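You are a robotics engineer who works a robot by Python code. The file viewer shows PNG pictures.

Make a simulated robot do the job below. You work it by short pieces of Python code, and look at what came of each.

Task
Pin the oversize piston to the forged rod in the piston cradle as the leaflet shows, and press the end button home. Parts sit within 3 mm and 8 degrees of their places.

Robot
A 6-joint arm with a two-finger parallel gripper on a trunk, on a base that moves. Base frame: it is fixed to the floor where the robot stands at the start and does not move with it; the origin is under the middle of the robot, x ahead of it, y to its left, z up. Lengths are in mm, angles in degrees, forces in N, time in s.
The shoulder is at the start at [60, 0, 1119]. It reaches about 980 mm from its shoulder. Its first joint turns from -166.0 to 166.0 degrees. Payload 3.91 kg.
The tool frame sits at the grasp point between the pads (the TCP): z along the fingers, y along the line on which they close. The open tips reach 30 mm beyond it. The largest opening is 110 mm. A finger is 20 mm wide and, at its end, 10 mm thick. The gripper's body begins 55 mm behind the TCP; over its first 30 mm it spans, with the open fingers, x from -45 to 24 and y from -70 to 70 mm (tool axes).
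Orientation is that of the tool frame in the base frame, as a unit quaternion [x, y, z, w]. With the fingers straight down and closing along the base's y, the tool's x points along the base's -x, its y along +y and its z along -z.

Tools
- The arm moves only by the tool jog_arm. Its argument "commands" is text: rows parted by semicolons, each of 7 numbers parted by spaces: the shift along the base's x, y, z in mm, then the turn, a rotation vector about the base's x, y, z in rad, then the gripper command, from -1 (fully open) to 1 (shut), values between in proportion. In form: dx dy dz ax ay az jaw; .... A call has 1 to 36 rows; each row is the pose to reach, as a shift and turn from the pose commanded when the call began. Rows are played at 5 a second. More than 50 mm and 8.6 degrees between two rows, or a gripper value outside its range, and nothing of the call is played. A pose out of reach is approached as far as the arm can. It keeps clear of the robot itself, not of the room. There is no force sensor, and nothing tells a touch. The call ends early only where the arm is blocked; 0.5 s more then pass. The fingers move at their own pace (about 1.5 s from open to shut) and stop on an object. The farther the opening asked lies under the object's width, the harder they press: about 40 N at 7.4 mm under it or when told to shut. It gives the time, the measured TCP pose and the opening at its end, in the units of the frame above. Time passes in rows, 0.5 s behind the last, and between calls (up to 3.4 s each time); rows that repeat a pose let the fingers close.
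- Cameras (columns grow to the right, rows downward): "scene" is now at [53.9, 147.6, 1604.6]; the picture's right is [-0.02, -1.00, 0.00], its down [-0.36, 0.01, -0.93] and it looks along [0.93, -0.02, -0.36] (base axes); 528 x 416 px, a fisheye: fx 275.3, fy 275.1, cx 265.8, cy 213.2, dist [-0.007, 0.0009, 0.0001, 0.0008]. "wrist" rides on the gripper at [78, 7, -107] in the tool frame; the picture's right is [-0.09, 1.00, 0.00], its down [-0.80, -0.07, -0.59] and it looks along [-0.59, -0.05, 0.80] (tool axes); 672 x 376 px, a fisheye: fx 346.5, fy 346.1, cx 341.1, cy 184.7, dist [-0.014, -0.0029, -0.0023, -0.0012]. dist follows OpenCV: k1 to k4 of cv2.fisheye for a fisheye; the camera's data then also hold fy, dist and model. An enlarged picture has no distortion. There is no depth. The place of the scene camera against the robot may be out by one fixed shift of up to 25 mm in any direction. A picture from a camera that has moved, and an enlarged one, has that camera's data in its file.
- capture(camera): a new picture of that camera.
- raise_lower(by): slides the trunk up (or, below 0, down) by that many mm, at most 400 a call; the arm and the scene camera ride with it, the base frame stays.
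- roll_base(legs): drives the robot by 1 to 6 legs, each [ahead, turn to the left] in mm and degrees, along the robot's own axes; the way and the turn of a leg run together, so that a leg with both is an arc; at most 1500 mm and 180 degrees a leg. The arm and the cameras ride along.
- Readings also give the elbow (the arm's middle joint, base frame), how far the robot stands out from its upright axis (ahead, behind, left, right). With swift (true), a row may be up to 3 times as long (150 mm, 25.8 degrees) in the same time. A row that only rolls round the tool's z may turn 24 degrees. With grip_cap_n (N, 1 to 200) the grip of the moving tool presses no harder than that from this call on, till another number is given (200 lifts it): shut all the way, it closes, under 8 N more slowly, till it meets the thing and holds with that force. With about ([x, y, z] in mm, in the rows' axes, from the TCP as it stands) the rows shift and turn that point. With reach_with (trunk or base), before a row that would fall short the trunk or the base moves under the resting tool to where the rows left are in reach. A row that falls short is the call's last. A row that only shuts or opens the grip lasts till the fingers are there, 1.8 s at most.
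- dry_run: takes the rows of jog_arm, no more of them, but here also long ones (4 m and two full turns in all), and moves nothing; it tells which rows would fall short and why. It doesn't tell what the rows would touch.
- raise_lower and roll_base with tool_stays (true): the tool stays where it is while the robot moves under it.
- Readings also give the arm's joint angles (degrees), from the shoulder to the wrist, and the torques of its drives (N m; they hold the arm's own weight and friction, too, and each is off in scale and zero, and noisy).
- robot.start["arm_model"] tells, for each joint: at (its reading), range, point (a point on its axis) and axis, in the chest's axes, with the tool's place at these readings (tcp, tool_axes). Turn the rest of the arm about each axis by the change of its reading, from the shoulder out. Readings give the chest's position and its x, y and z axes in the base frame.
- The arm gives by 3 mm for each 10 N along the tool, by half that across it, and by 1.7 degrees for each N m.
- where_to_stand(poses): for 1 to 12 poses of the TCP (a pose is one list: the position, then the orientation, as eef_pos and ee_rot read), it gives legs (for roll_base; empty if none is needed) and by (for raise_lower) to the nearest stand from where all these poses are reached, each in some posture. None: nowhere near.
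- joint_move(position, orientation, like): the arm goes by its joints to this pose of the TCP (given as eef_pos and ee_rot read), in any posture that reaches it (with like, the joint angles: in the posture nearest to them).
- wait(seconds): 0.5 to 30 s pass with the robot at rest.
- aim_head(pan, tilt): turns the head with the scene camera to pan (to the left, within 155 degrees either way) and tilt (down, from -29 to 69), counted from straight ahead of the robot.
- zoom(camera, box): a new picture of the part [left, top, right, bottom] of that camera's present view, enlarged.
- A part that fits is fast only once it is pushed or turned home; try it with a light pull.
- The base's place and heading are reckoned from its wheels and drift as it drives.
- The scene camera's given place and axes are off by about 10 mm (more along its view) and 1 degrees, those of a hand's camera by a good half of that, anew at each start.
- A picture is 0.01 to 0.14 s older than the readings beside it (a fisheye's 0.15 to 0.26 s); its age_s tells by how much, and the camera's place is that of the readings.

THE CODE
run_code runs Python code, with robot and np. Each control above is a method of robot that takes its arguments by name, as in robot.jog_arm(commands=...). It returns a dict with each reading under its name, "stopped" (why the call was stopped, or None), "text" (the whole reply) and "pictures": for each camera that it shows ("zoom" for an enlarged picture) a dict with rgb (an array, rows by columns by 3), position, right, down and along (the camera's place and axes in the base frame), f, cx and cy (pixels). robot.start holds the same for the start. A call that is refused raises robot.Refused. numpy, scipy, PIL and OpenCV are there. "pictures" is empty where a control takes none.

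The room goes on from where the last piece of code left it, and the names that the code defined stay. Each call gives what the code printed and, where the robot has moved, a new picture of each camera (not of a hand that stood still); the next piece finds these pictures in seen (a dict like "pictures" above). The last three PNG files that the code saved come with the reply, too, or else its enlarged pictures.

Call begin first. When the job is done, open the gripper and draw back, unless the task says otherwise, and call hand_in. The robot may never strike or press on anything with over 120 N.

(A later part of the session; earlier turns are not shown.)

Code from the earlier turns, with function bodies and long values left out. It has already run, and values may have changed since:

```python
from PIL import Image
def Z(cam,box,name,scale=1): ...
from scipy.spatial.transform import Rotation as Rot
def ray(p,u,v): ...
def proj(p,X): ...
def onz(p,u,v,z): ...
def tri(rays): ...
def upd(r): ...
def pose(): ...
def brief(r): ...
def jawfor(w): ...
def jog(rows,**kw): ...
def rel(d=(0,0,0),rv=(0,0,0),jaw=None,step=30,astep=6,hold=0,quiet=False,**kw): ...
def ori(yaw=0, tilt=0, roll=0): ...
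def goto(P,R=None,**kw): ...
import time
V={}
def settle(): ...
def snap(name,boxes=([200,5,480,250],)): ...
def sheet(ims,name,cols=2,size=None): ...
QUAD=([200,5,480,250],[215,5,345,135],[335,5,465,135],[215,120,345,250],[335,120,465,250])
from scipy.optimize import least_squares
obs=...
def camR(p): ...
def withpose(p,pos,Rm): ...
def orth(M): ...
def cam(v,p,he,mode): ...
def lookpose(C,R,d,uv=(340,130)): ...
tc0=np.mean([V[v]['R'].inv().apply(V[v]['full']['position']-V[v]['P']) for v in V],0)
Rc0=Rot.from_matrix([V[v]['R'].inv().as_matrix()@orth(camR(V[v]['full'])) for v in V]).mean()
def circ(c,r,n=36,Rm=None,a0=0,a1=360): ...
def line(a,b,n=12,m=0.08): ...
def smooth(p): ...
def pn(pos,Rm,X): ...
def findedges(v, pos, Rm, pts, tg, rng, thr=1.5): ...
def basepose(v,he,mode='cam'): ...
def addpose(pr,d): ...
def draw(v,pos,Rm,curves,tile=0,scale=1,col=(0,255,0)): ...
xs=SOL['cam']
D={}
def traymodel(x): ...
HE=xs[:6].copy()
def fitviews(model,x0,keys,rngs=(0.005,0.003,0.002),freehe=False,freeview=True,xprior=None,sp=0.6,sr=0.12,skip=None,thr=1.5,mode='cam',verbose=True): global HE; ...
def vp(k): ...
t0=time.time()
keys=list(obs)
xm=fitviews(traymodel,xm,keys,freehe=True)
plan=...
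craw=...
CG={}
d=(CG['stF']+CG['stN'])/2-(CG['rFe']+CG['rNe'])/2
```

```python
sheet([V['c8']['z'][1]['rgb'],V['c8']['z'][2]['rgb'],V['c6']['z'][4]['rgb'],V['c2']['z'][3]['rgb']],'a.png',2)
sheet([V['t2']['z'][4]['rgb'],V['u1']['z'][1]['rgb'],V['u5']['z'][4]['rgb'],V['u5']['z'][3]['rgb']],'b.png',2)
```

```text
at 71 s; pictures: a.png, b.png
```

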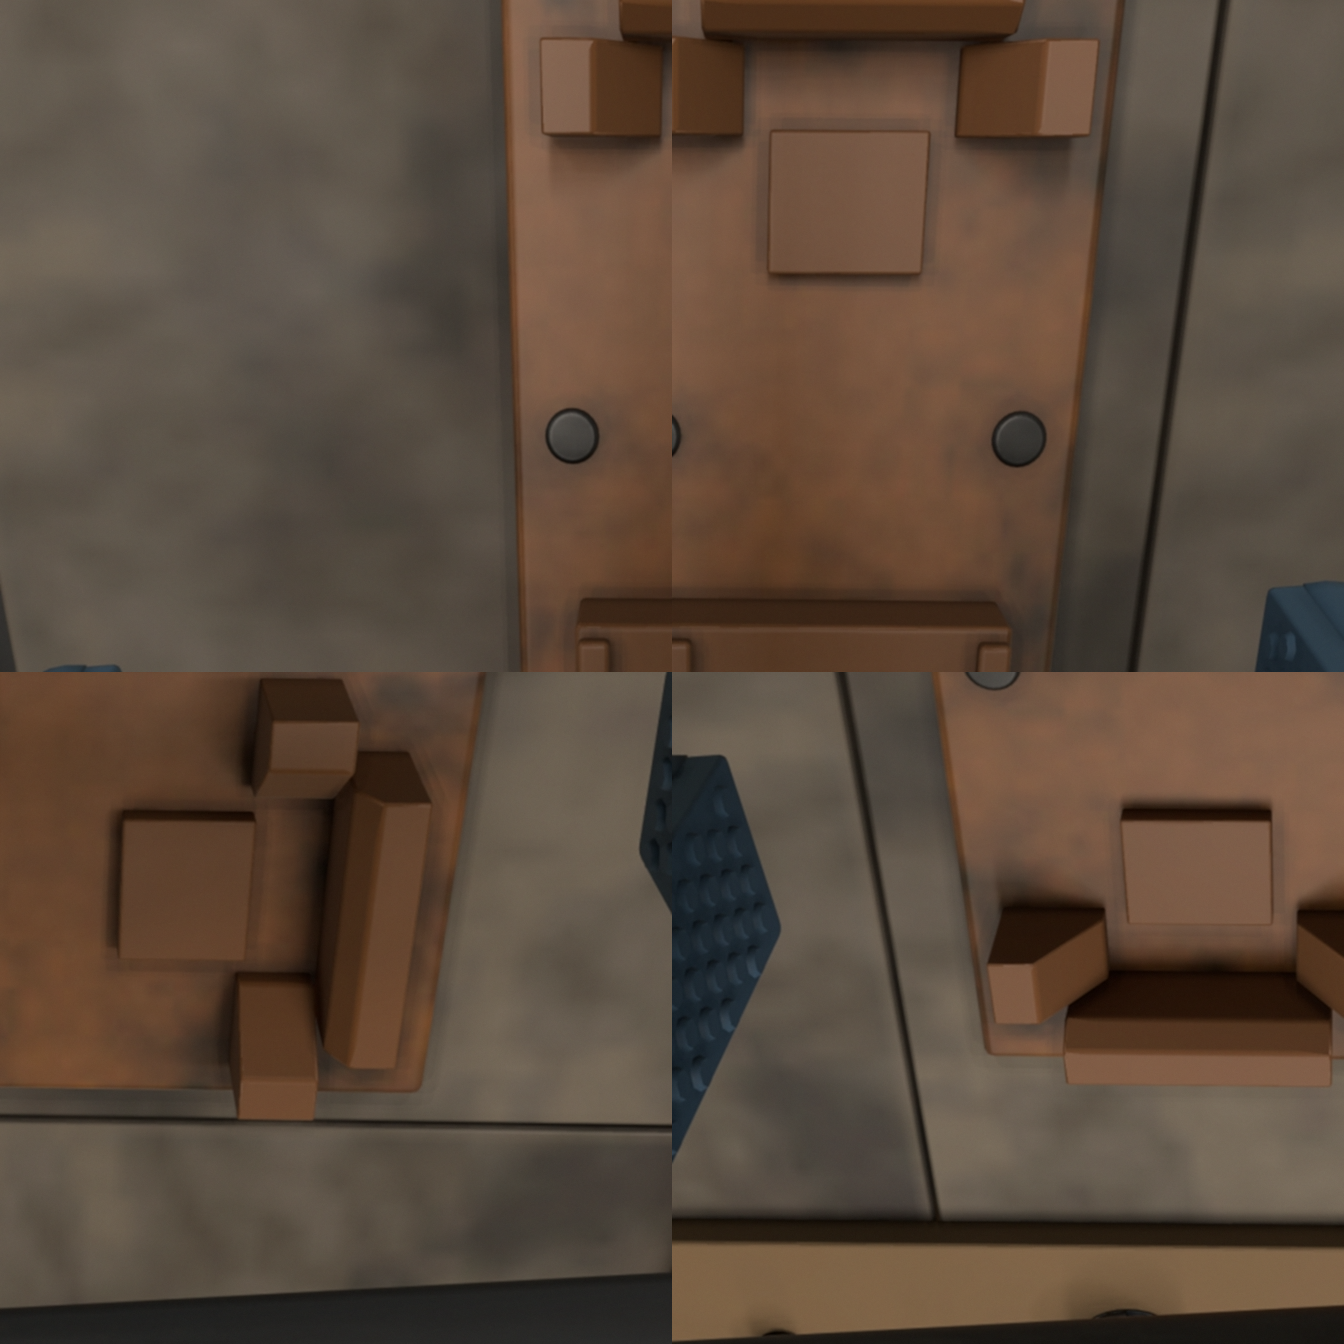

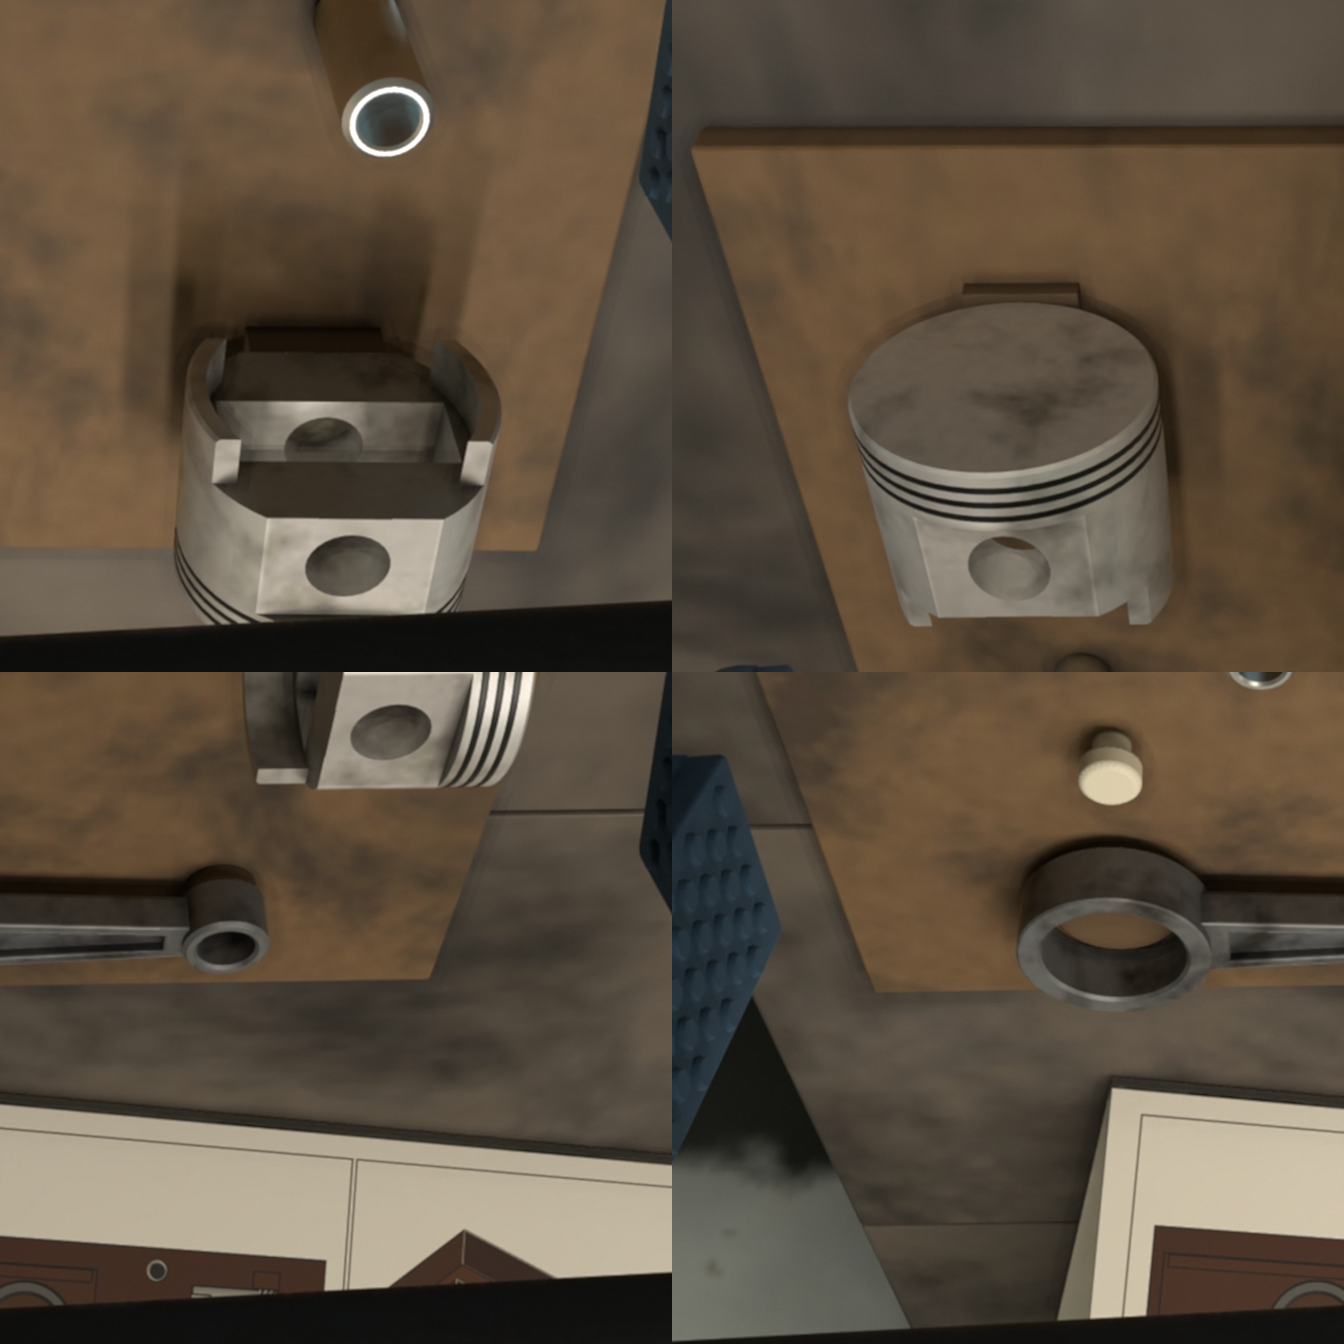

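```python
def frame(o,yaw,rx=0,ry=0):
    Rm=Rot.from_euler('z',yaw,degrees=True)*Rot.from_euler('xy',[rx,ry],degrees=True);o=np.array(o,float)
    return o,Rm
def place(c,fr):
    o,Rm=fr;M=Rm.as_matrix()
    return {n:(p@M.T+o,t@M.T) for n,(p,t) in c.items()}
KN=['pw','pl','sx','sy','sz','sr','ro','ri','ry0','ry1','rz','ko','ki','ky0','ky1','kz','stw','sty','stz','sty2','sfy','bz','by']
K0=dict(pw=11.6,pl=9.6,sx=29.7,sy=-34.4,sz=-3.4,sr=4,ro=27.8,ri=23.3,ry0=-63.5,ry1=-156.5,rz=15,ko=32.2,ki=26,ky0=9.2,ky1=20.4,kz=13.9,stw=21.5,sty=32.5,stz=16,sty2=26.5,sfy=21,bz=12.5,by=-62)
def cradlelocal(k):
    c={}
    pw,pl=k['pw'],k['pl']
    c['p1']=line([-pw,-pl,0],[pw,-pl,0],10);c['p2']=line([-pw,pl,0],[pw,pl,0],10);c['p3']=line([-pw,-pl,0],[-pw,pl,0],10);c['p4']=line([pw,-pl,0],[pw,pl,0],10)
    for s in (-1,1):
        c['s%d'%s]=circ([s*k['sx'],k['sy'],k['sz']],k['sr'],20)
        c['ro%d'%s]=line([s*k['ro'],k['ry0'],k['rz']],[s*k['ro'],k['ry1'],k['rz']],14)
        c['ri%d'%s]=line([s*k['ri'],k['ry0'],k['rz']],[s*k['ri'],k['ry1'],k['rz']],14)
        c['ko%d'%s]=line([s*k['ko'],k['ky0'],k['kz']],[s*k['ko'],k['ky1'],k['kz']],5,.15)
        c['ki%d'%s]=line([s*k['ki'],k['ky0'],k['kz']],[s*k['ki'],k['ky1'],k['kz']],5,.15)
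        c['k0%d'%s]=line([s*k['ki'],k['ky0'],k['kz']],[s*k['ko'],k['ky0'],k['kz']],4,.2)
        c['k1%d'%s]=line([s*k['ki'],k['ky1'],k['kz']],[s*k['ko'],k['ky1'],k['kz']],4,.2)
        c['sts%d'%s]=line([s*k['stw'],k['sty'],k['stz']],[s*k['stw'],k['sty2'],k['stz']],4,.2)
    c['st']=line([-k['stw'],k['sty'],k['stz']],[k['stw'],k['sty'],k['stz']],10)
    c['st2']=line([-k['stw'],k['sty2'],k['stz']],[k['stw'],k['sty2'],k['stz']],10)
    c['bed']=line([-22,k['by'],k['bz']],[22,k['by'],k['bz']],10)
    return c
def cradlemodel(x): return place(cradlelocal(dict(zip(KN,x[4:]))),frame(x[:3],x[3]))
xk0=np.r_[753.9,249.3,872.8,-4.7,[K0[n] for n in KN]]
for k,o in craw.items():
    pr=basepose(V[k],HE);p=V[k]['z'][0]
    o={n:u for n,u in o.items() if not n.startswith('st')}
    X=np.array([CG[n] for n in o]);U=(np.array(list(o.values()))%672-[p['cx'],p['cy']])/p['f']
    D[k]=least_squares(lambda d:np.r_[((pn(*addpose(pr,d),X)-U)*p['f']).ravel(),d[:3]/0.6,d[3:]/0.06],np.zeros(6)).x
ck=['c%d'%i for i in range(9)]
xk=fitviews(cradlemodel,xk0,ck,rngs=(0.006,0.004,0.003,0.002),sr=0.06,xprior=lambda x:(x-xk0)/3,thr=1.0)
print(xk[:4],dict(zip(KN,xk[4:].round(2))))
for k in ck: print(k,D[k])
sheet([draw(V[k],*vp(k),cradlemodel(xk),t) for k,t in [('c8',2),('c6',4),('c2',3),('c5',0)]],'a.png')
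```

```text
rng 0.006 n 1828 med 0.378
rng 0.004 n 1848 med 0.362
rng 0.003 n 1842 med 0.348
rng 0.002 n 1827 med 0.334
[753.65 249.48 872.19  -4.98] {'pw': np.float64(11.65), 'pl': np.float64(9.63), 'sx': np.float64(29.83), 'sy': np.float64(-34.64), 'sz': np.float64(-3.12), 'sr': np.float64(4.44), 'ro': np.float64(28.12), 'ri': np.float64(23.29), 'ry0': np.float64(-63.9), 'ry1': np.float64(-156.6), 'rz': np.float64(16.36), 'ko': np.float64(32.53), 'ki': np.float64(25.79), 'ky0': np.float64(9.23), 'ky1': np.float64(20.75), 'kz': np.float64(12.92), 'stw': np.float64(21.55), 'sty': np.float64(31.64), 'stz': np.float64(14.96), 'sty2': np.float64(25.48), 'sfy': np.float64(21.0), 'bz': np.float64(12.58), 'by': np.float64(-61.97)}
c0 [ 0.04 -0.13  0.61  0.01  0.06  0.11]
c1 [0.72 0.7  0.51 0.01 0.02 0.16]
c2 [-0.63 -0.77 -0.71 -0.05  0.11  0.1 ]
c3 [ 0.39  0.11 -0.14 -0.03  0.01  0.01]
c4 [-0.33 -0.2  -0.15 -0.01  0.01 -0.07]
c5 [ 0.55  0.44 -0.52  0.06  0.01 -0.07]
c6 [-0.15  0.08 -0.35  0.03  0.04 -0.07]
c7 [-0.13 -0.58  0.13 -0.03  0.01 -0.06]
c8 [-0.44  0.35  0.63  0.01  0.01 -0.09]
at 71 s; pictures: a.png
```

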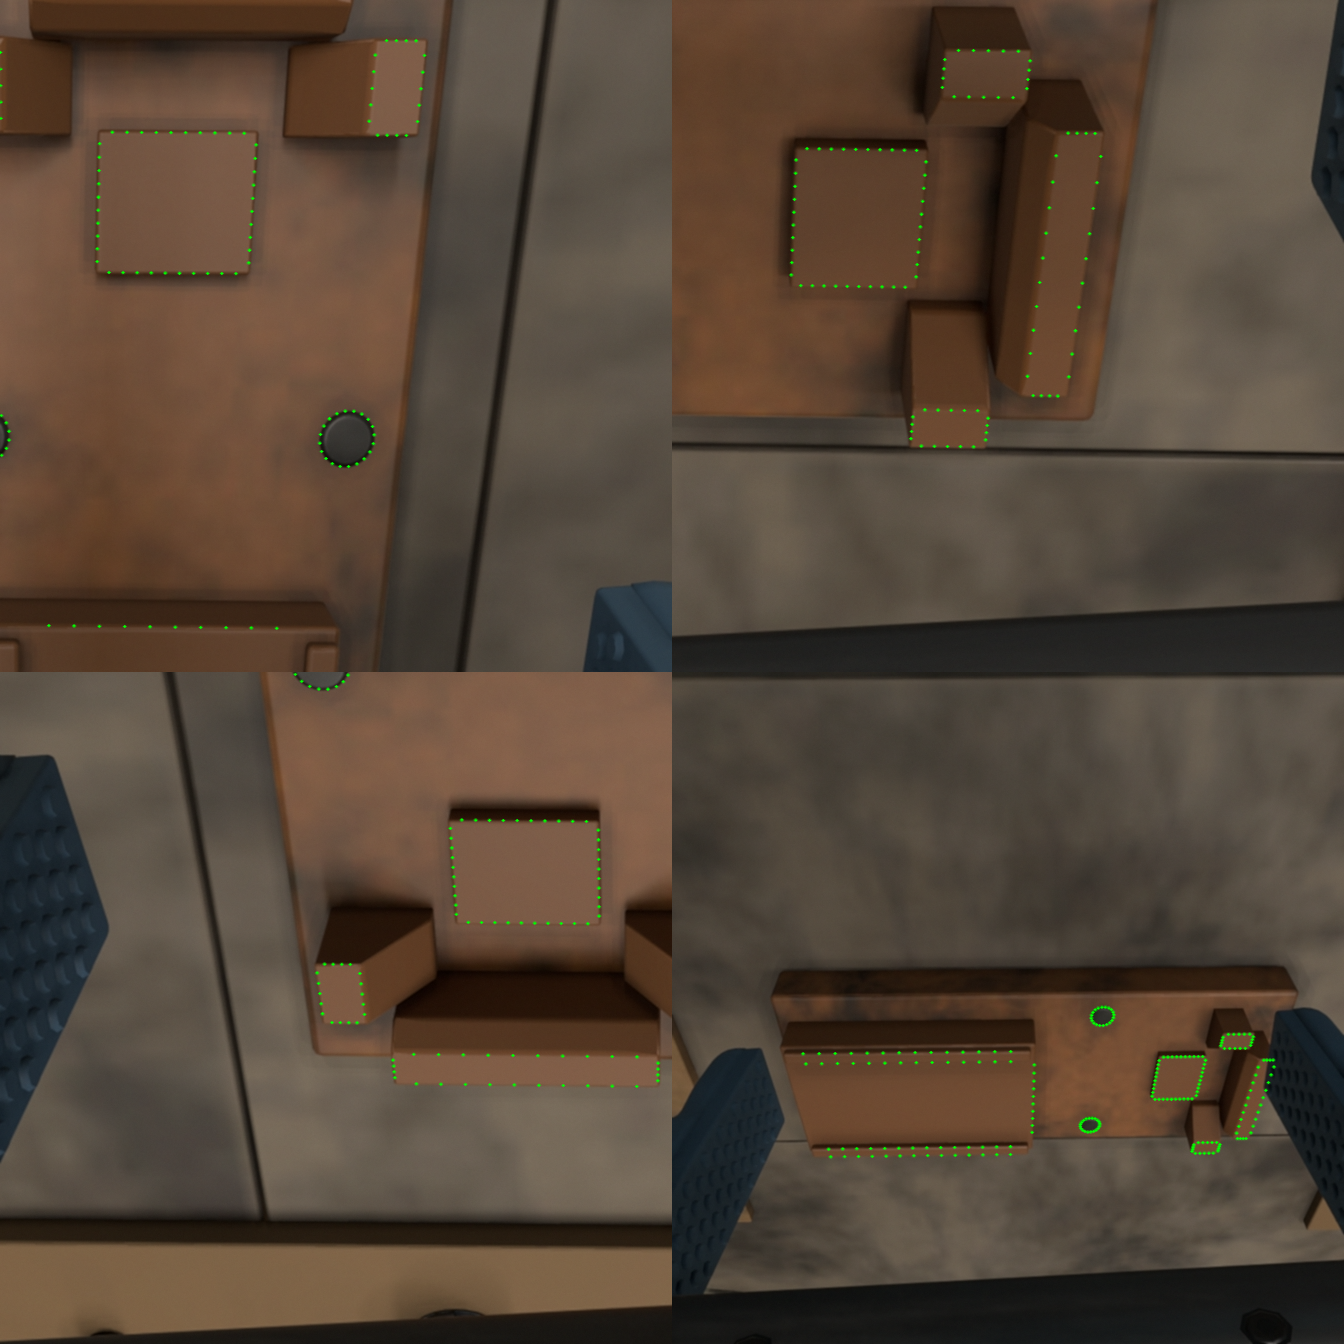

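```python
def loc(fr,X): return fr[1].inv().apply(np.array(X)-fr[0])
def triv(lst):
    rs=[]
    for k,t,u,v in lst:
        rs.append(ray(withpose(V[k]['z'][t],*vp(k)),u,v))
    return tri(rs)
FP=frame(xm[12:15],-5)
pts=dict(
 flat_sN=[('u4',2,397,218),('t2',4,444,519),('u1',1,938-672,617)],
 flat_sF=[('u4',2,387,417),('t2',4,268,518),('u1',1,1099-672,615)],
 flat_cN=[('u4',2,547,218),('u1',1,918-672,518)],
 flat_cF=[('u4',2,531,417),('u1',1,1086-672,518),('t2',4,259,612)],
 tabN_in_end=[('u4',2,329,202),('t2',4,469,441)],
 tabN_in_root=[('u4',2,390,202),('t2',4,461,484)],
 tabF_in_end=[('u4',2,317,449),('t2',4,241,440)],
 tabF_in_root=[('u4',2,377,449),('t2',4,238,482)],
)
for n,l in pts.items():
    X,e=triv(l);print(n,loc(FP,X),e)
# points on the plane of the boss end faces
def onplane(k,t,u,v,fr,ax,val):
    o,d=ray(withpose(V[k]['z'][t],*vp(k)),u,v);o=loc(fr,o);d=fr[1].inv().apply(d);return o+d*(val-o[ax])/d[ax]
for n,uv in dict(topboss_under=(350,462),lowboss_top=(330,402),lowboss_bot=(320,351),padbot=(320,327)).items(): print(n,onplane('t2',4,*uv,FP,1,-10))
print('stop foot',onplane('c2',3,1200-672,971-672,frame(xk[:3],xk[3]),2,-4),onplane('c8',2,850-672,40,frame(xk[:3],xk[3]),2,-4))
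print(triv([('c2',3,1067-672,1018-672),('c6',4,325,1052-672)]),)
FK=frame(xk[:3],xk[3]);print(loc(FK,triv([('c2',3,1067-672,1018-672),('c6',4,325,1052-672)])[0]))
```

```text
flat_sN [-13.4  -10.13  -0.08] [0.11, 0.09, 0.03]
flat_sF [13.45 -9.94 -0.1 ] [0.13, 0.2, 0.07]
flat_cN [-12.87  10.51   0.55] [0.37, 0.37]
flat_cF [13.31 10.26  0.25] [0.3, 0.34, 0.48]
tabN_in_end [-17.45 -18.7   -8.27] [0.11, 0.11]
tabN_in_root [-17.59  -9.84  -8.37] [0.18, 0.18]
tabF_in_end [ 17.37 -18.7   -8.  ] [0.05, 0.05]
tabF_in_root [17.13 -9.64 -8.58] [0.14, 0.14]
topboss_under [ -1.13 -10.   -13.17]
lowboss_top [ -0.04 -10.   -28.26]
lowboss_bot [ -0.23 -10.   -42.21]
padbot [ -1.15 -10.   -49.19]
stop foot [ 0.58 22.18 -4.  ] [-0.28 21.79 -4.  ]
(array([776.96, 269.32, 882.77]), [0.26, 0.26])
[21.5  21.79 10.58]
at 71 s; pictures: none, as the robot has not moved
```

```python
goto([700,0,1030],ori(-20,0),quiet=True)
R=ori(-5,-32);P=lookpose([790,-70,865],R,300,(340,150));print(P)
P[2]=max(P[2],965)
r=goto(P,R)
snap('s0',QUAD)
goto([700,-120,1020],ori(45,-10),quiet=True)
R=ori(85,-32);P=lookpose([720,-15,885],R,260,(340,150));print(P)
P[2]=max(P[2],960)
r=goto(P,R)
snap('s1',QUAD)
sheet([V['s0']['z'][0]['rgb'],V['s1']['z'][0]['rgb']],'a.png')
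```

```text
[647.6  -50.19 952.6 ]
t 75.8 P [663.  -38.7 981. ] rv [ -0.81 -23.92  -8.9 ] w 109.7 stop None tq [-1.5, -14.85, 0.2, -5.51, -0.11, -0.45, -0.14]
s0 [662.9 -38.9 981.2] [ -0.92 -23.92  -9.01] cam in tool [  78.59    7.22 -107.88] [-27.47 -30.04  91.47]
[ 705.21 -122.23  954.22]
t 77.4 P [661.1 -39.2 982. ] rv [ -1.04 -24.14  -7.39] w 109.7 stop None tq [-1.5, -14.31, 0.23, -4.95, -0.1, -0.63, -0.12]
s1 [661.1 -39.2 981.9] [ -1.04 -24.14  -7.39] cam in tool [  77.      6.52 -106.22] [-27.5  -30.13  91.54]
at 78 s; pictures: scene, wrist, a.png
```

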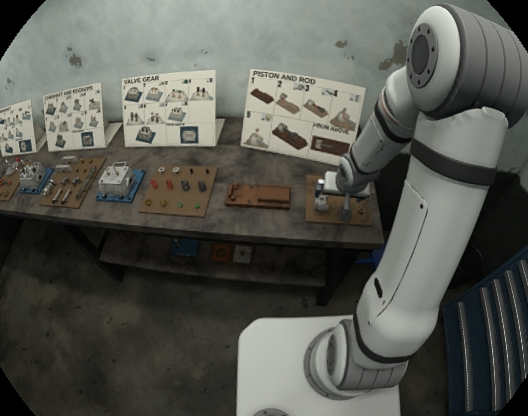

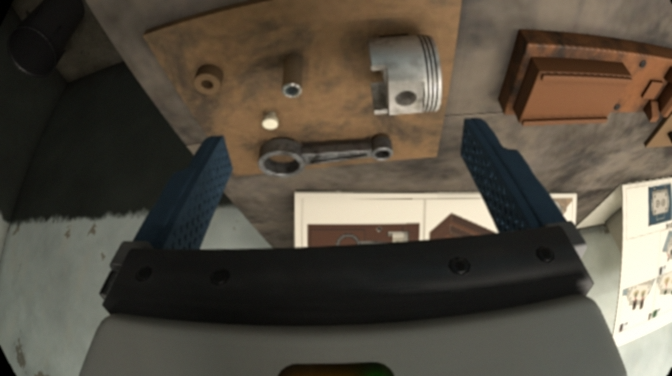

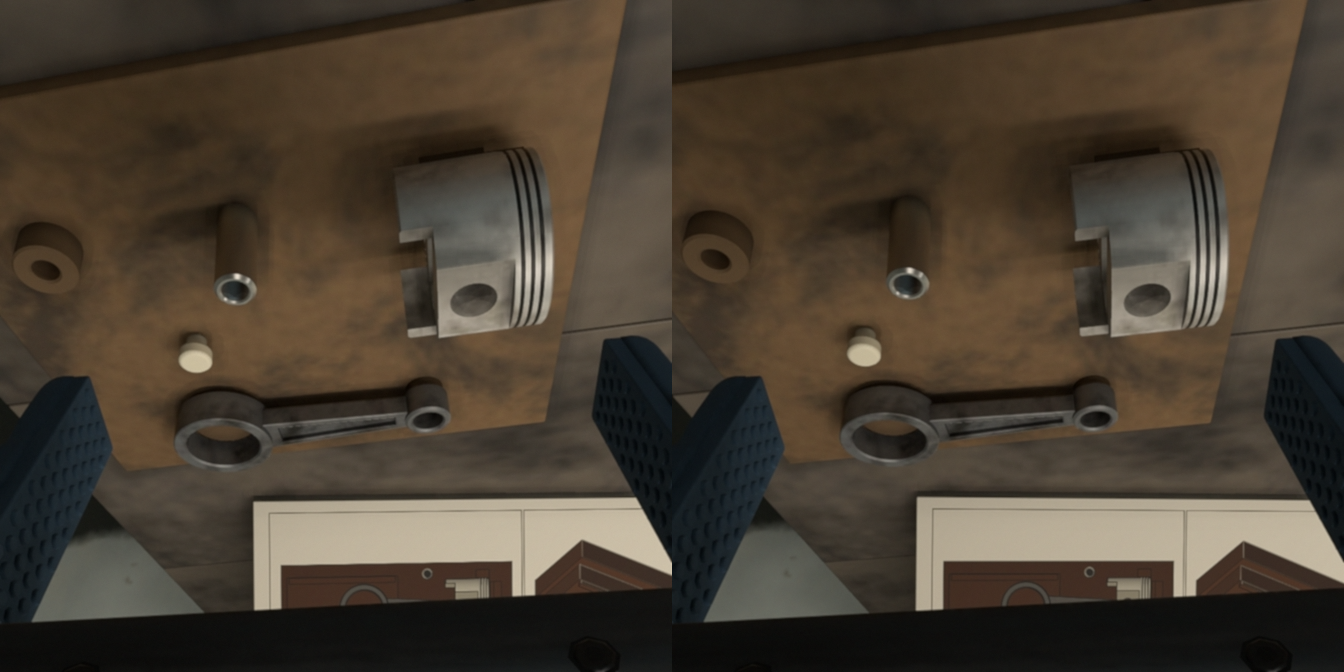

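```python
print(r['text']);print(r.keys())
snap('s2',([200,5,480,250],[255,125,325,195],[350,120,410,180],[245,95,305,155],[262,45,322,105]))
sheet([z['rgb'] for z in V['s2']['z'][1:]],'a.png')
```

```text
clock: 77.4
eef_pos: [661.1, -39.2, 982.0]
ee_rot: [0.064, 0.976, -0.009, 0.209]
grip_width: 109.7
joint angles: [5.0, 17.9, 0.0, 136.8, -22.8, 1.3, 25.3]
joint torques: [-1.5, -14.31, 0.23, -4.95, -0.1, -0.63, -0.12]
elbow: [387.6, -17.0, 1489.5]
out of reach, approached as far as the arm can: row 1 (row 1: the arm can't take that pose from this posture; short by 5.0 mm and 5.0 degrees)
joints allow a turn about the tool's z of: [200.0, -230.0]
trunk travel left (down, up): [-544.0, 66.0]
robot x, y, heading: [169.0, -1.7, -0.1]
stands out: [522.0, 260.0, 263.0, 263.0]
chest position: [168.3, -0.5, 1118.3]
chest axes: [[1.0, 0.0, -0.0001], [0.0, 1.0, 0.0], [0.0001, 0.0, 1.0]]
head pan, tilt: [-0.1, 55.0]
dict_keys(['stopped', 'text', 'clock', 'eef_pos', 'ee_rot', 'grip_width', 'joint angles', 'joint torques', 'elbow', 'out of reach, approached as far as the arm can', "joints allow a turn about the tool's z of", 'trunk travel left (down, up)', 'robot x, y, heading', 'stands out', 'chest position', 'chest axes', 'head pan, tilt', 'pictures'])
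s2 [661.1 -39.2 982. ] [ -1.04 -24.14  -7.39] cam in tool [  77.04    6.52 -106.13] [-27.51 -30.14  91.53]
at 78 s; pictures: scene, wrist, a.png
```

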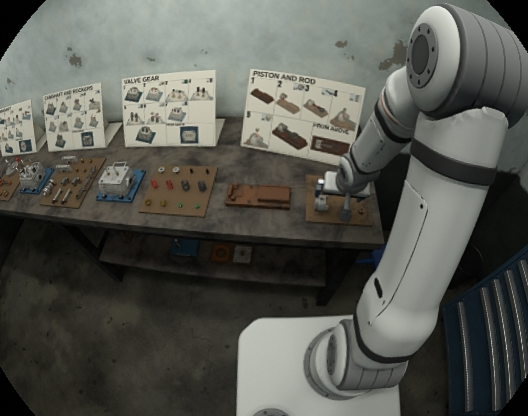

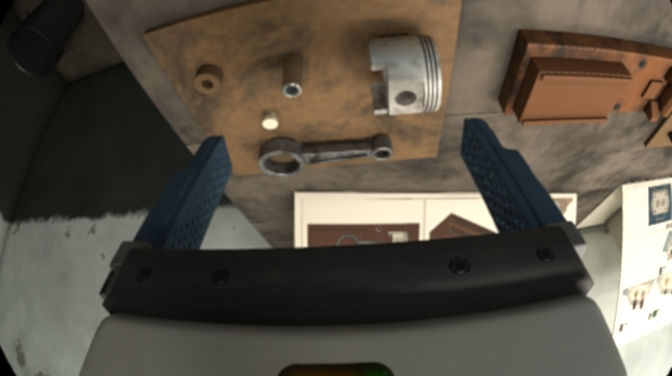

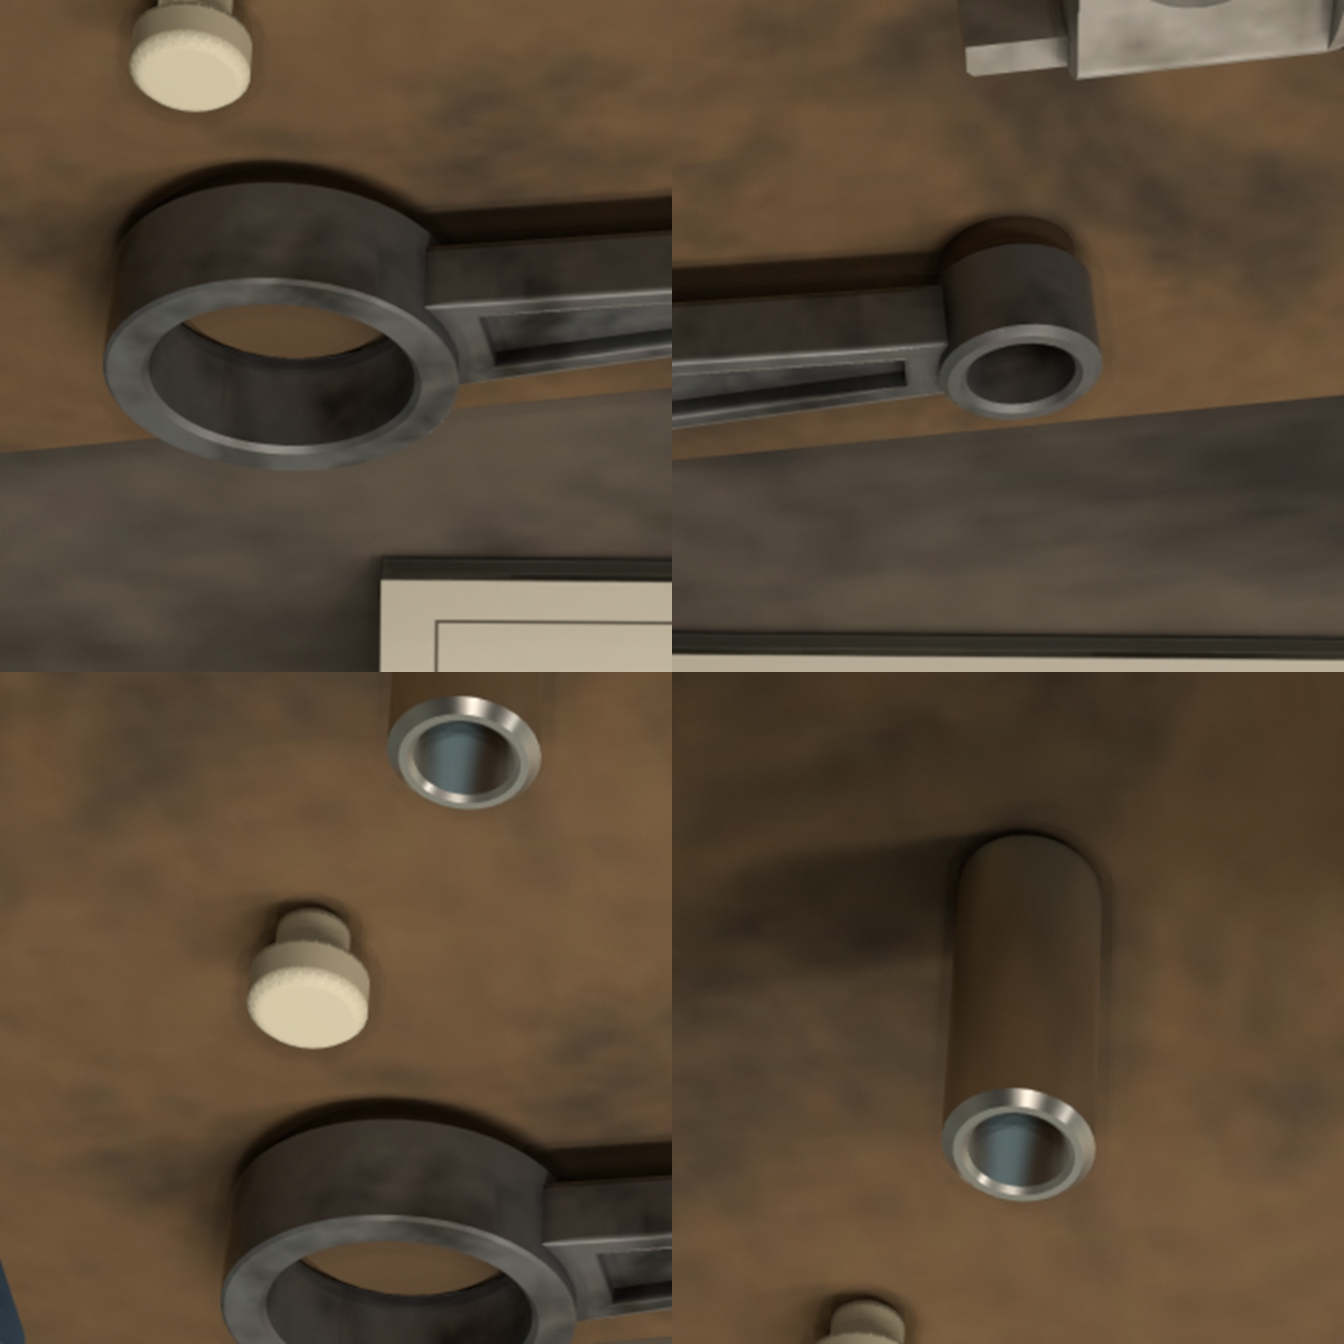

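```python
def short(r):
    return r['stopped'] or any(k.startswith('out of reach') for k in r)
_jog=jog
def jog(rows,**kw):
    r=_jog(rows,**kw)
    if short(r):
        print(r['text']);raise RuntimeError('short')
    return r
r=rel([5,0,10],[0,8,0])
r=goto([700,-60,1010],ori(0))
def resect(k,curves,rngs=(0.006,0.004,0.002,0.0015),sp=0.6,sr=0.07,thr=1.2,d0=None,verbose=False):
    v=V[k];pr=basepose(v,HE);d=np.array(D.get(k,np.zeros(6)) if d0 is None else d0)
    pts=np.concatenate([c[0] for c in curves.values()]);tg=np.concatenate([c[1] for c in curves.values()])
    for rng in rngs:
        i,a,nr,g=findedges(v,*addpose(pr,d),pts,tg,rng,thr)
        def res(d):
            r=np.sum((pn(*addpose(pr,d),pts[i])-a)*nr,1)*1600/1.5
            return np.r_[np.sign(r)*np.sqrt(np.log1p(r*r)+1e-12),d[:3]/sp,d[3:]/sr]
        s=least_squares(res,d);d=s.x
    D[k]=d
    if verbose: print(k,'resect',d,'n',len(i),'med',np.median(np.abs(s.fun)).round(2))
    return d
resect('s2',traymodel(xm),verbose=True)
def cylheight(k,t,u,v,c,r):
    # height where the ray meets the near side of an upright cylinder
    o,d=ray(withpose(V[k]['z'][t],*vp(k)),u,v);oc=o[:2]-c[:2];a=d[:2]@d[:2];b=2*oc@d[:2];cc=oc@oc-r*r
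    s=(-b-np.sqrt(b*b-4*a*cc))/(2*a);return (o+s*d)[2]
def width(k,t,u1,v1,u2,v2,c):
    p=withpose(V[k]['z'][t],*vp(k));out=[]
    for u,v in ((u1,v1),(u2,v2)):
        o,d=ray(p,u,v);n=np.array([d[1],-d[0]]);n/=np.linalg.norm(n);out.append((c[:2]-o[:2])@n)
    return np.array(out)
big=xm[28:31];small=xm[32:35];pin=xm[20:23];btn=xm[24:27]
print('big r',width('s2',1,104,370,459,375,big),'small r',width('s2',2,940-672,375,1102-672,360,small),'pin r',width('s2',4,944-672,1130-672,1097-672,1135-672,pin),'btn r',width('s2',3,248,990-672,369,990-672,btn),'stem',width('s2',3,277,930-672,350,930-672,btn))
```

```text
t 79.2 P [666.1 -39.  993. ] rv [ -1.38 -16.22  -7.36] w 109.7 stop None tq [-1.89, -15.79, 0.46, -5.68, -0.23, -0.44, -0.11]
t 80.9 P [ 701.8  -59.8 1009.6] rv [0.11 0.23 0.  ] w 109.7 stop None tq [-1.67, -18.88, -0.43, -7.16, -0.17, -0.03, -0.08]
s2 resect [-0.34  0.51  0.87  0.05 -0.01  0.01] n 303 med 0.33
big r [-21.44  21.95] small r [-9.6 10. ] pin r [-6.71  6.1 ] btn r [-6.38  6.37] stem [-3.93  3.88]
at 81 s; pictures: scene, wrist
```

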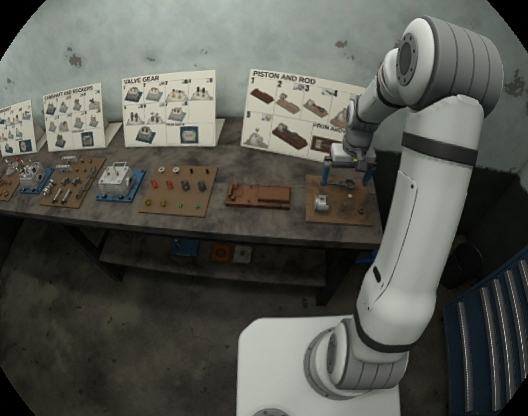

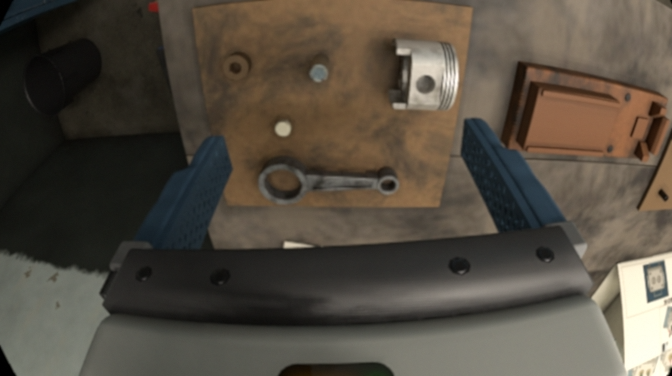

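```python
print('big',[round(cylheight('s2',1,283,v,big,21.7),2) for v in (165,183,279)])
print('small',[round(cylheight('s2',2,1015-672,v,small,9.8),2) for v in (217,244,325)])
print('pin',[round(cylheight('s2',4,1022-672,v-672,pin,6.35),2) for v in (835,1089)])
print('btn head',[round(cylheight('s2',3,310,v-672,btn,6.37),2) for v in (941,966)],'stem',cylheight('s2',3,313,907-672,btn,3.9))
PN=['br','fw','fy0','fy1','R','cz','cy','ty','tz','ti','to','g0','g1','g2','g3','g4','g5']
P0=dict(br=6.57,fw=13.4,fy0=-10,fy1=10.3,R=25.6,cz=-21.8,cy=21.5,ty=-18.7,tz=-8.3,ti=17.4,to=21.8,g0=11.7,g1=13,g2=14.4,g3=15.7,g4=17.1,g5=18.4)
RX=Rot.from_euler('x',90,degrees=True)
def pistonlocal(k,grooves=True):
    c={'bore':circ([0,0,0],k['br'],40)}
    c['fs']=line([-k['fw'],k['fy0'],0],[k['fw'],k['fy0'],0],14)
    for s in (-1,1):
        c['fw%d'%s]=line([s*k['fw'],k['fy0'],0],[s*k['fw'],k['fy1'],0],10)
        c['ti%d'%s]=line([s*k['ti'],k['ty'],k['tz']],[s*k['ti'],k['fy0'],k['tz']],4,.2)
        c['te%d'%s]=line([s*k['ti'],k['ty'],k['tz']],[s*k['to'],k['ty'],k['tz']],2,.3)
    if grooves:
        for g in range(6): c['g%d'%g]=circ([0,k['g%d'%g],k['cz']],k['R'],16,RX,40,140)
    return c
def pistonmodel(x): return place(pistonlocal(dict(zip(PN,x[6:]))),frame(x[:3],*x[3:6]))
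xp0=np.r_[xm[12:15],-5,0,0,[P0[n] for n in PN]]
sheet([draw(V[k],*vp(k),pistonmodel(xp0),t,1) for k,t in [('u4',2),('u0',1),('u1',1),('t5',1)]],'a.png')
```

```text
big [np.float64(858.85), np.float64(861.55), np.float64(875.53)]
small [np.float64(858.59), np.float64(862.67), np.float64(874.52)]
pin [np.float64(858.26), np.float64(889.62)]
btn head [np.float64(865.17), np.float64(868.6)] stem 858.1949801527687
at 81 s; pictures: a.png
```

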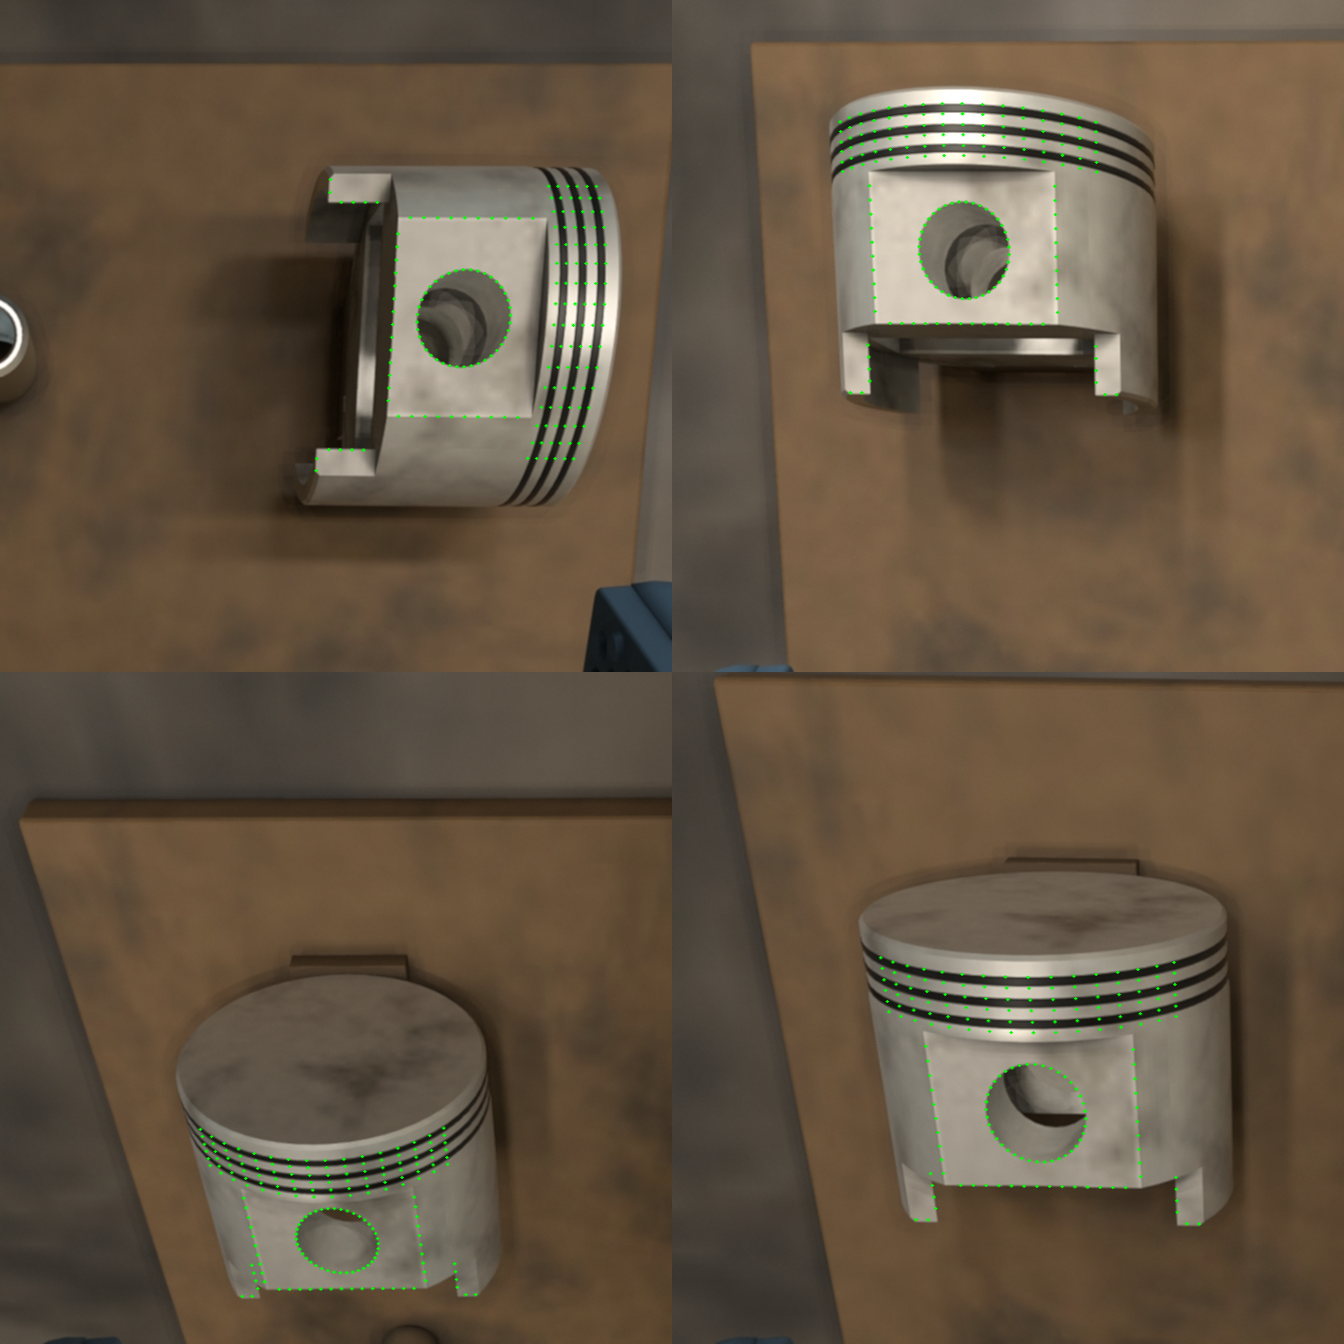

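```python
P0.update(g0=12.3,g1=13.4,g2=15.0,g3=16.1,g4=17.7,g5=18.8)
xp0=np.r_[xm[12:15],-5,0,0,[P0[n] for n in PN]]
pk=['t0','t1','t3','t4','t5','u0','u1','u2','u3','u4','u5','u6','u7','u9','u10']
xp=fitviews(pistonmodel,xp0,pk,rngs=(0.002,0.0015,0.0015),freeview=False,xprior=lambda x:(x-xp0)/2)
PD=dict(zip(PN,[float(a) for a in xp[6:].round(2)]));print(xp[:6],PD)
FP=frame(xp[:3],*xp[3:6])
# crown plane and silhouettes
for k,t,uv in [('u0',1,[(830-672,140),(1157-672,160)]),('t5',1,[(866-672,980-672),(1231-672,1000-672)])]:
    for u,v in uv:
        o,d=ray(withpose(V[k]['z'][t],*vp(k)),u,v);o=loc(FP,o);d=FP[1].inv().apply(d);n=np.array([d[2],-d[0]]);n/=np.linalg.norm(n);print('R',(np.array([0,PD['cz']])-o[[0,2]])@n)
print('crown',onplane('u0',1,980-672,88,FP,2,PD['cz']+PD['R']-0.5),onplane('t5',1,1040-672,872-672,FP,2,PD['cz']-PD['R']+0.5))
RN=['L','bo','bi','so','si','w0','w1','y0','y1','sz','sd']
R0=dict(L=91.3,bo=21.7,bi=16.4,so=9.8,si=6.7,w0=5.2,w1=8.7,y0=-10,y1=-70,sz=-1.5,sd=-0.8)
def rodlocal(k):
    # origin: top of the small eye's centre; +y away from the big end
    c={'bo':circ([0,-k['L'],-k['sd']-0.4],k['bo'],36,None,125,415),'bi':circ([0,-k['L'],-k['sd']-0.5],k['bi'],40),'so':circ([0,0,-0.4],k['so'],24,None,-50,230),'si':circ([0,0,-0.8],k['si'],24)}
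    for s in (-1,1): c['w%d'%s]=line([s*k['w0'],k['y0'],k['sz']],[s*k['w1'],k['y1'],k['sz']],16)
    return c
def rodmodel(x): return place(rodlocal(dict(zip(RN,x[4:]))),frame(x[:3],x[3]))
xr0=np.r_[small[:2],875,-4.9,[R0[n] for n in RN]]
rk=['t1','t2','t3','t5','u0','u2','u3','u4','u6','u7','u9','u10']
xr=fitviews(rodmodel,xr0,rk,rngs=(0.003,0.002,0.0015),freeview=False,xprior=lambda x:(x-xr0)/np.r_[2,2,2,2,2,1,1,1,1,1,1,.01,.01,1,1])
RD=dict(zip(RN,[float(a) for a in xr[4:].round(2)]));print(xr[:4],RD)
sheet([draw(V[k],*vp(k),{**pistonmodel(xp),**rodmodel(xr)},t,1) for k,t in [('u4',2),('u4',3),('u4',4),('s2',2)]],'a.png')
```

```text
rng 0.002 n 2571 med 0.114
rng 0.0015 n 2695 med 0.115
rng 0.0015 n 2699 med 0.114
[702.16  -6.52 907.    -4.93   0.09   0.03] {'br': 6.57, 'fw': 13.46, 'fy0': -10.05, 'fy1': 10.3, 'R': 24.51, 'cz': -20.83, 'cy': 21.5, 'ty': -18.9, 'tz': -7.98, 'ti': 17.27, 'to': 21.8, 'g0': 12.18, 'g1': 13.2, 'g2': 14.76, 'g3': 15.78, 'g4': 17.34, 'g5': 18.36}
R -24.524440607650728
R 25.098521229147895
R -24.742205294426473
R 25.029157871415155
crown [ 3.93 20.52  3.18] [ -4.33  20.7  -44.84]
rng 0.003 n 1899 med 0.503
rng 0.002 n 1863 med 0.458
rng 0.0015 n 1839 med 0.401
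[804.75 -28.26 875.31  -4.85] {'L': 91.28, 'bo': 21.7, 'bi': 16.38, 'so': 9.84, 'si': 6.67, 'w0': 5.08, 'w1': 8.65, 'y0': -10.0, 'y1': -70.0, 'sz': -2.48, 'sd': -0.36}
at 81 s; pictures: a.png
```

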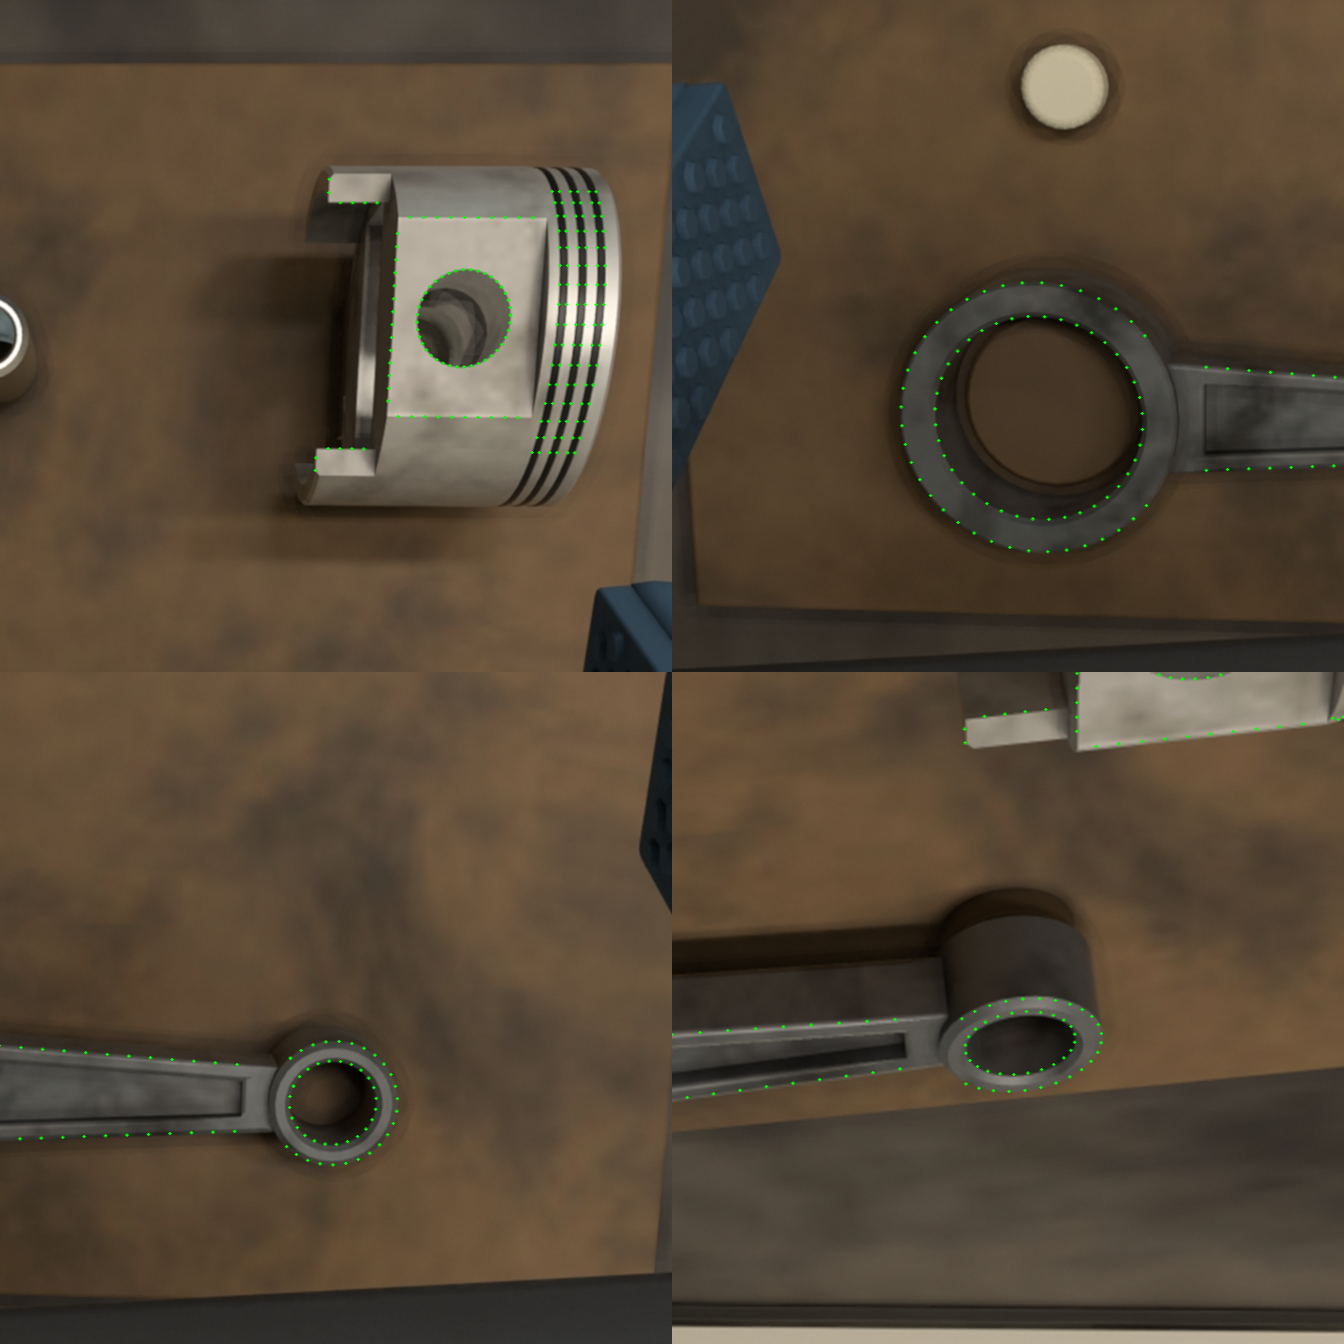

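```python
def handeye():
    return tc0+Rc0.apply(HE[:3]),Rc0*Rot.from_rotvec(HE[3:],degrees=True)
def toolpose(k):
    pos,Rm=vp(k);t,Rc=handeye();R=Rot.from_matrix(Rm)*Rc.inv();return pos-R.apply(t),R
cnt=[0]
def look(curves,boxes=QUAD,verbose=True,**kw):
    cnt[0]+=1;k='v%d'%cnt[0]
    r=settle(); P,R=pose()
    full=robot.capture(camera='wrist')['pictures']['wrist']
    zs=[robot.zoom(camera='wrist',box=list(b))['pictures']['zoom'] for b in boxes]
    V[k]=dict(P=P,R=R,full=full,z=zs,w=r['grip_width'],q=r['joint angles'],tq=r['joint torques'])
    if curves: resect(k,curves,verbose=verbose,**kw)
    Pt,Rt=toolpose(k)
    if verbose: print(k,'tool',Pt,'read',P,'w',r['grip_width'],'drot',(Rt*R.inv()).as_rotvec(degrees=True))
    return k
def err(k,P,R):
    Pt,Rt=toolpose(k);return np.array(P)-Pt,(R*Rt.inv()).as_rotvec(degrees=True)
def servo(P,R,curves,n=3,tol=0.25,atol=0.15,**kw):
    for i in range(n+1):
        k=look(curves,verbose=False,**kw);dp,dr=err(k,P,R);print(k,'err',dp,dr,'D',D[k])
        if (np.abs(dp).max()<tol and np.abs(dr).max()<atol) or i==n: return k
        assert np.linalg.norm(dp)<6 and np.linalg.norm(dr)<3
        rel(dp,dr,quiet=True)
TM=traymodel(xm)
def traycurves(piston=True,rod=True,pin=True,btn=True):
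    c={n:TM[n] for n in ['e1','e2','e3','e4','ring']}
    if piston: c.update({'P'+n:v for n,v in pistonmodel(xp).items() if not n.startswith('g')})
    if rod: c.update({'R'+n:v for n,v in rodmodel(xr).items()})
    if pin: c['pin']=TM['pinO']
    if btn: c['btn']=TM['btn']
    return c
Rg=ori(90+xp[3]);Pg=FP[0]+FP[1].apply([0,-2,-20.85+23]);print(Pg)
goto(Pg+[0,0,70],Rg,jaw=jawfor(70))
k=servo(Pg+[0,0,70],Rg,traycurves())
Image.fromarray(draw(V[k],*vp(k),traycurves(),0,1.5)).save('a.png')
```

```text
[701.99  -8.52 909.15]
t 85.1 P [701.7  -9.8 978.9] rv [-0.25 -0.13 85.38] w 70.0 stop None tq [-1.68, -18.86, -0.1, -6.81, -0.23, -0.16, -0.15]
v1 err [-0.13  2.44  0.5 ] [-0.03  0.09 -0.22] D [-0.77 -1.17  0.22  0.03  0.05  0.08]
v2 err [-0.36  0.36 -0.19] [-0.03  0.09  0.02] D [ 0.46 -0.62  0.71  0.09 -0.09  0.27]
v3 err [ 0.09 -0.72  0.54] [0.03 0.06 0.24] D [ 0.66 -0.8   0.65  0.04  0.02  0.1 ]
v4 err [ 0.29 -0.28  0.42] [ 0.02  0.02 -0.3 ] D [-0.24 -0.87  0.79  0.03  0.01  0.08]
at 89 s; pictures: scene, wrist, a.png
```

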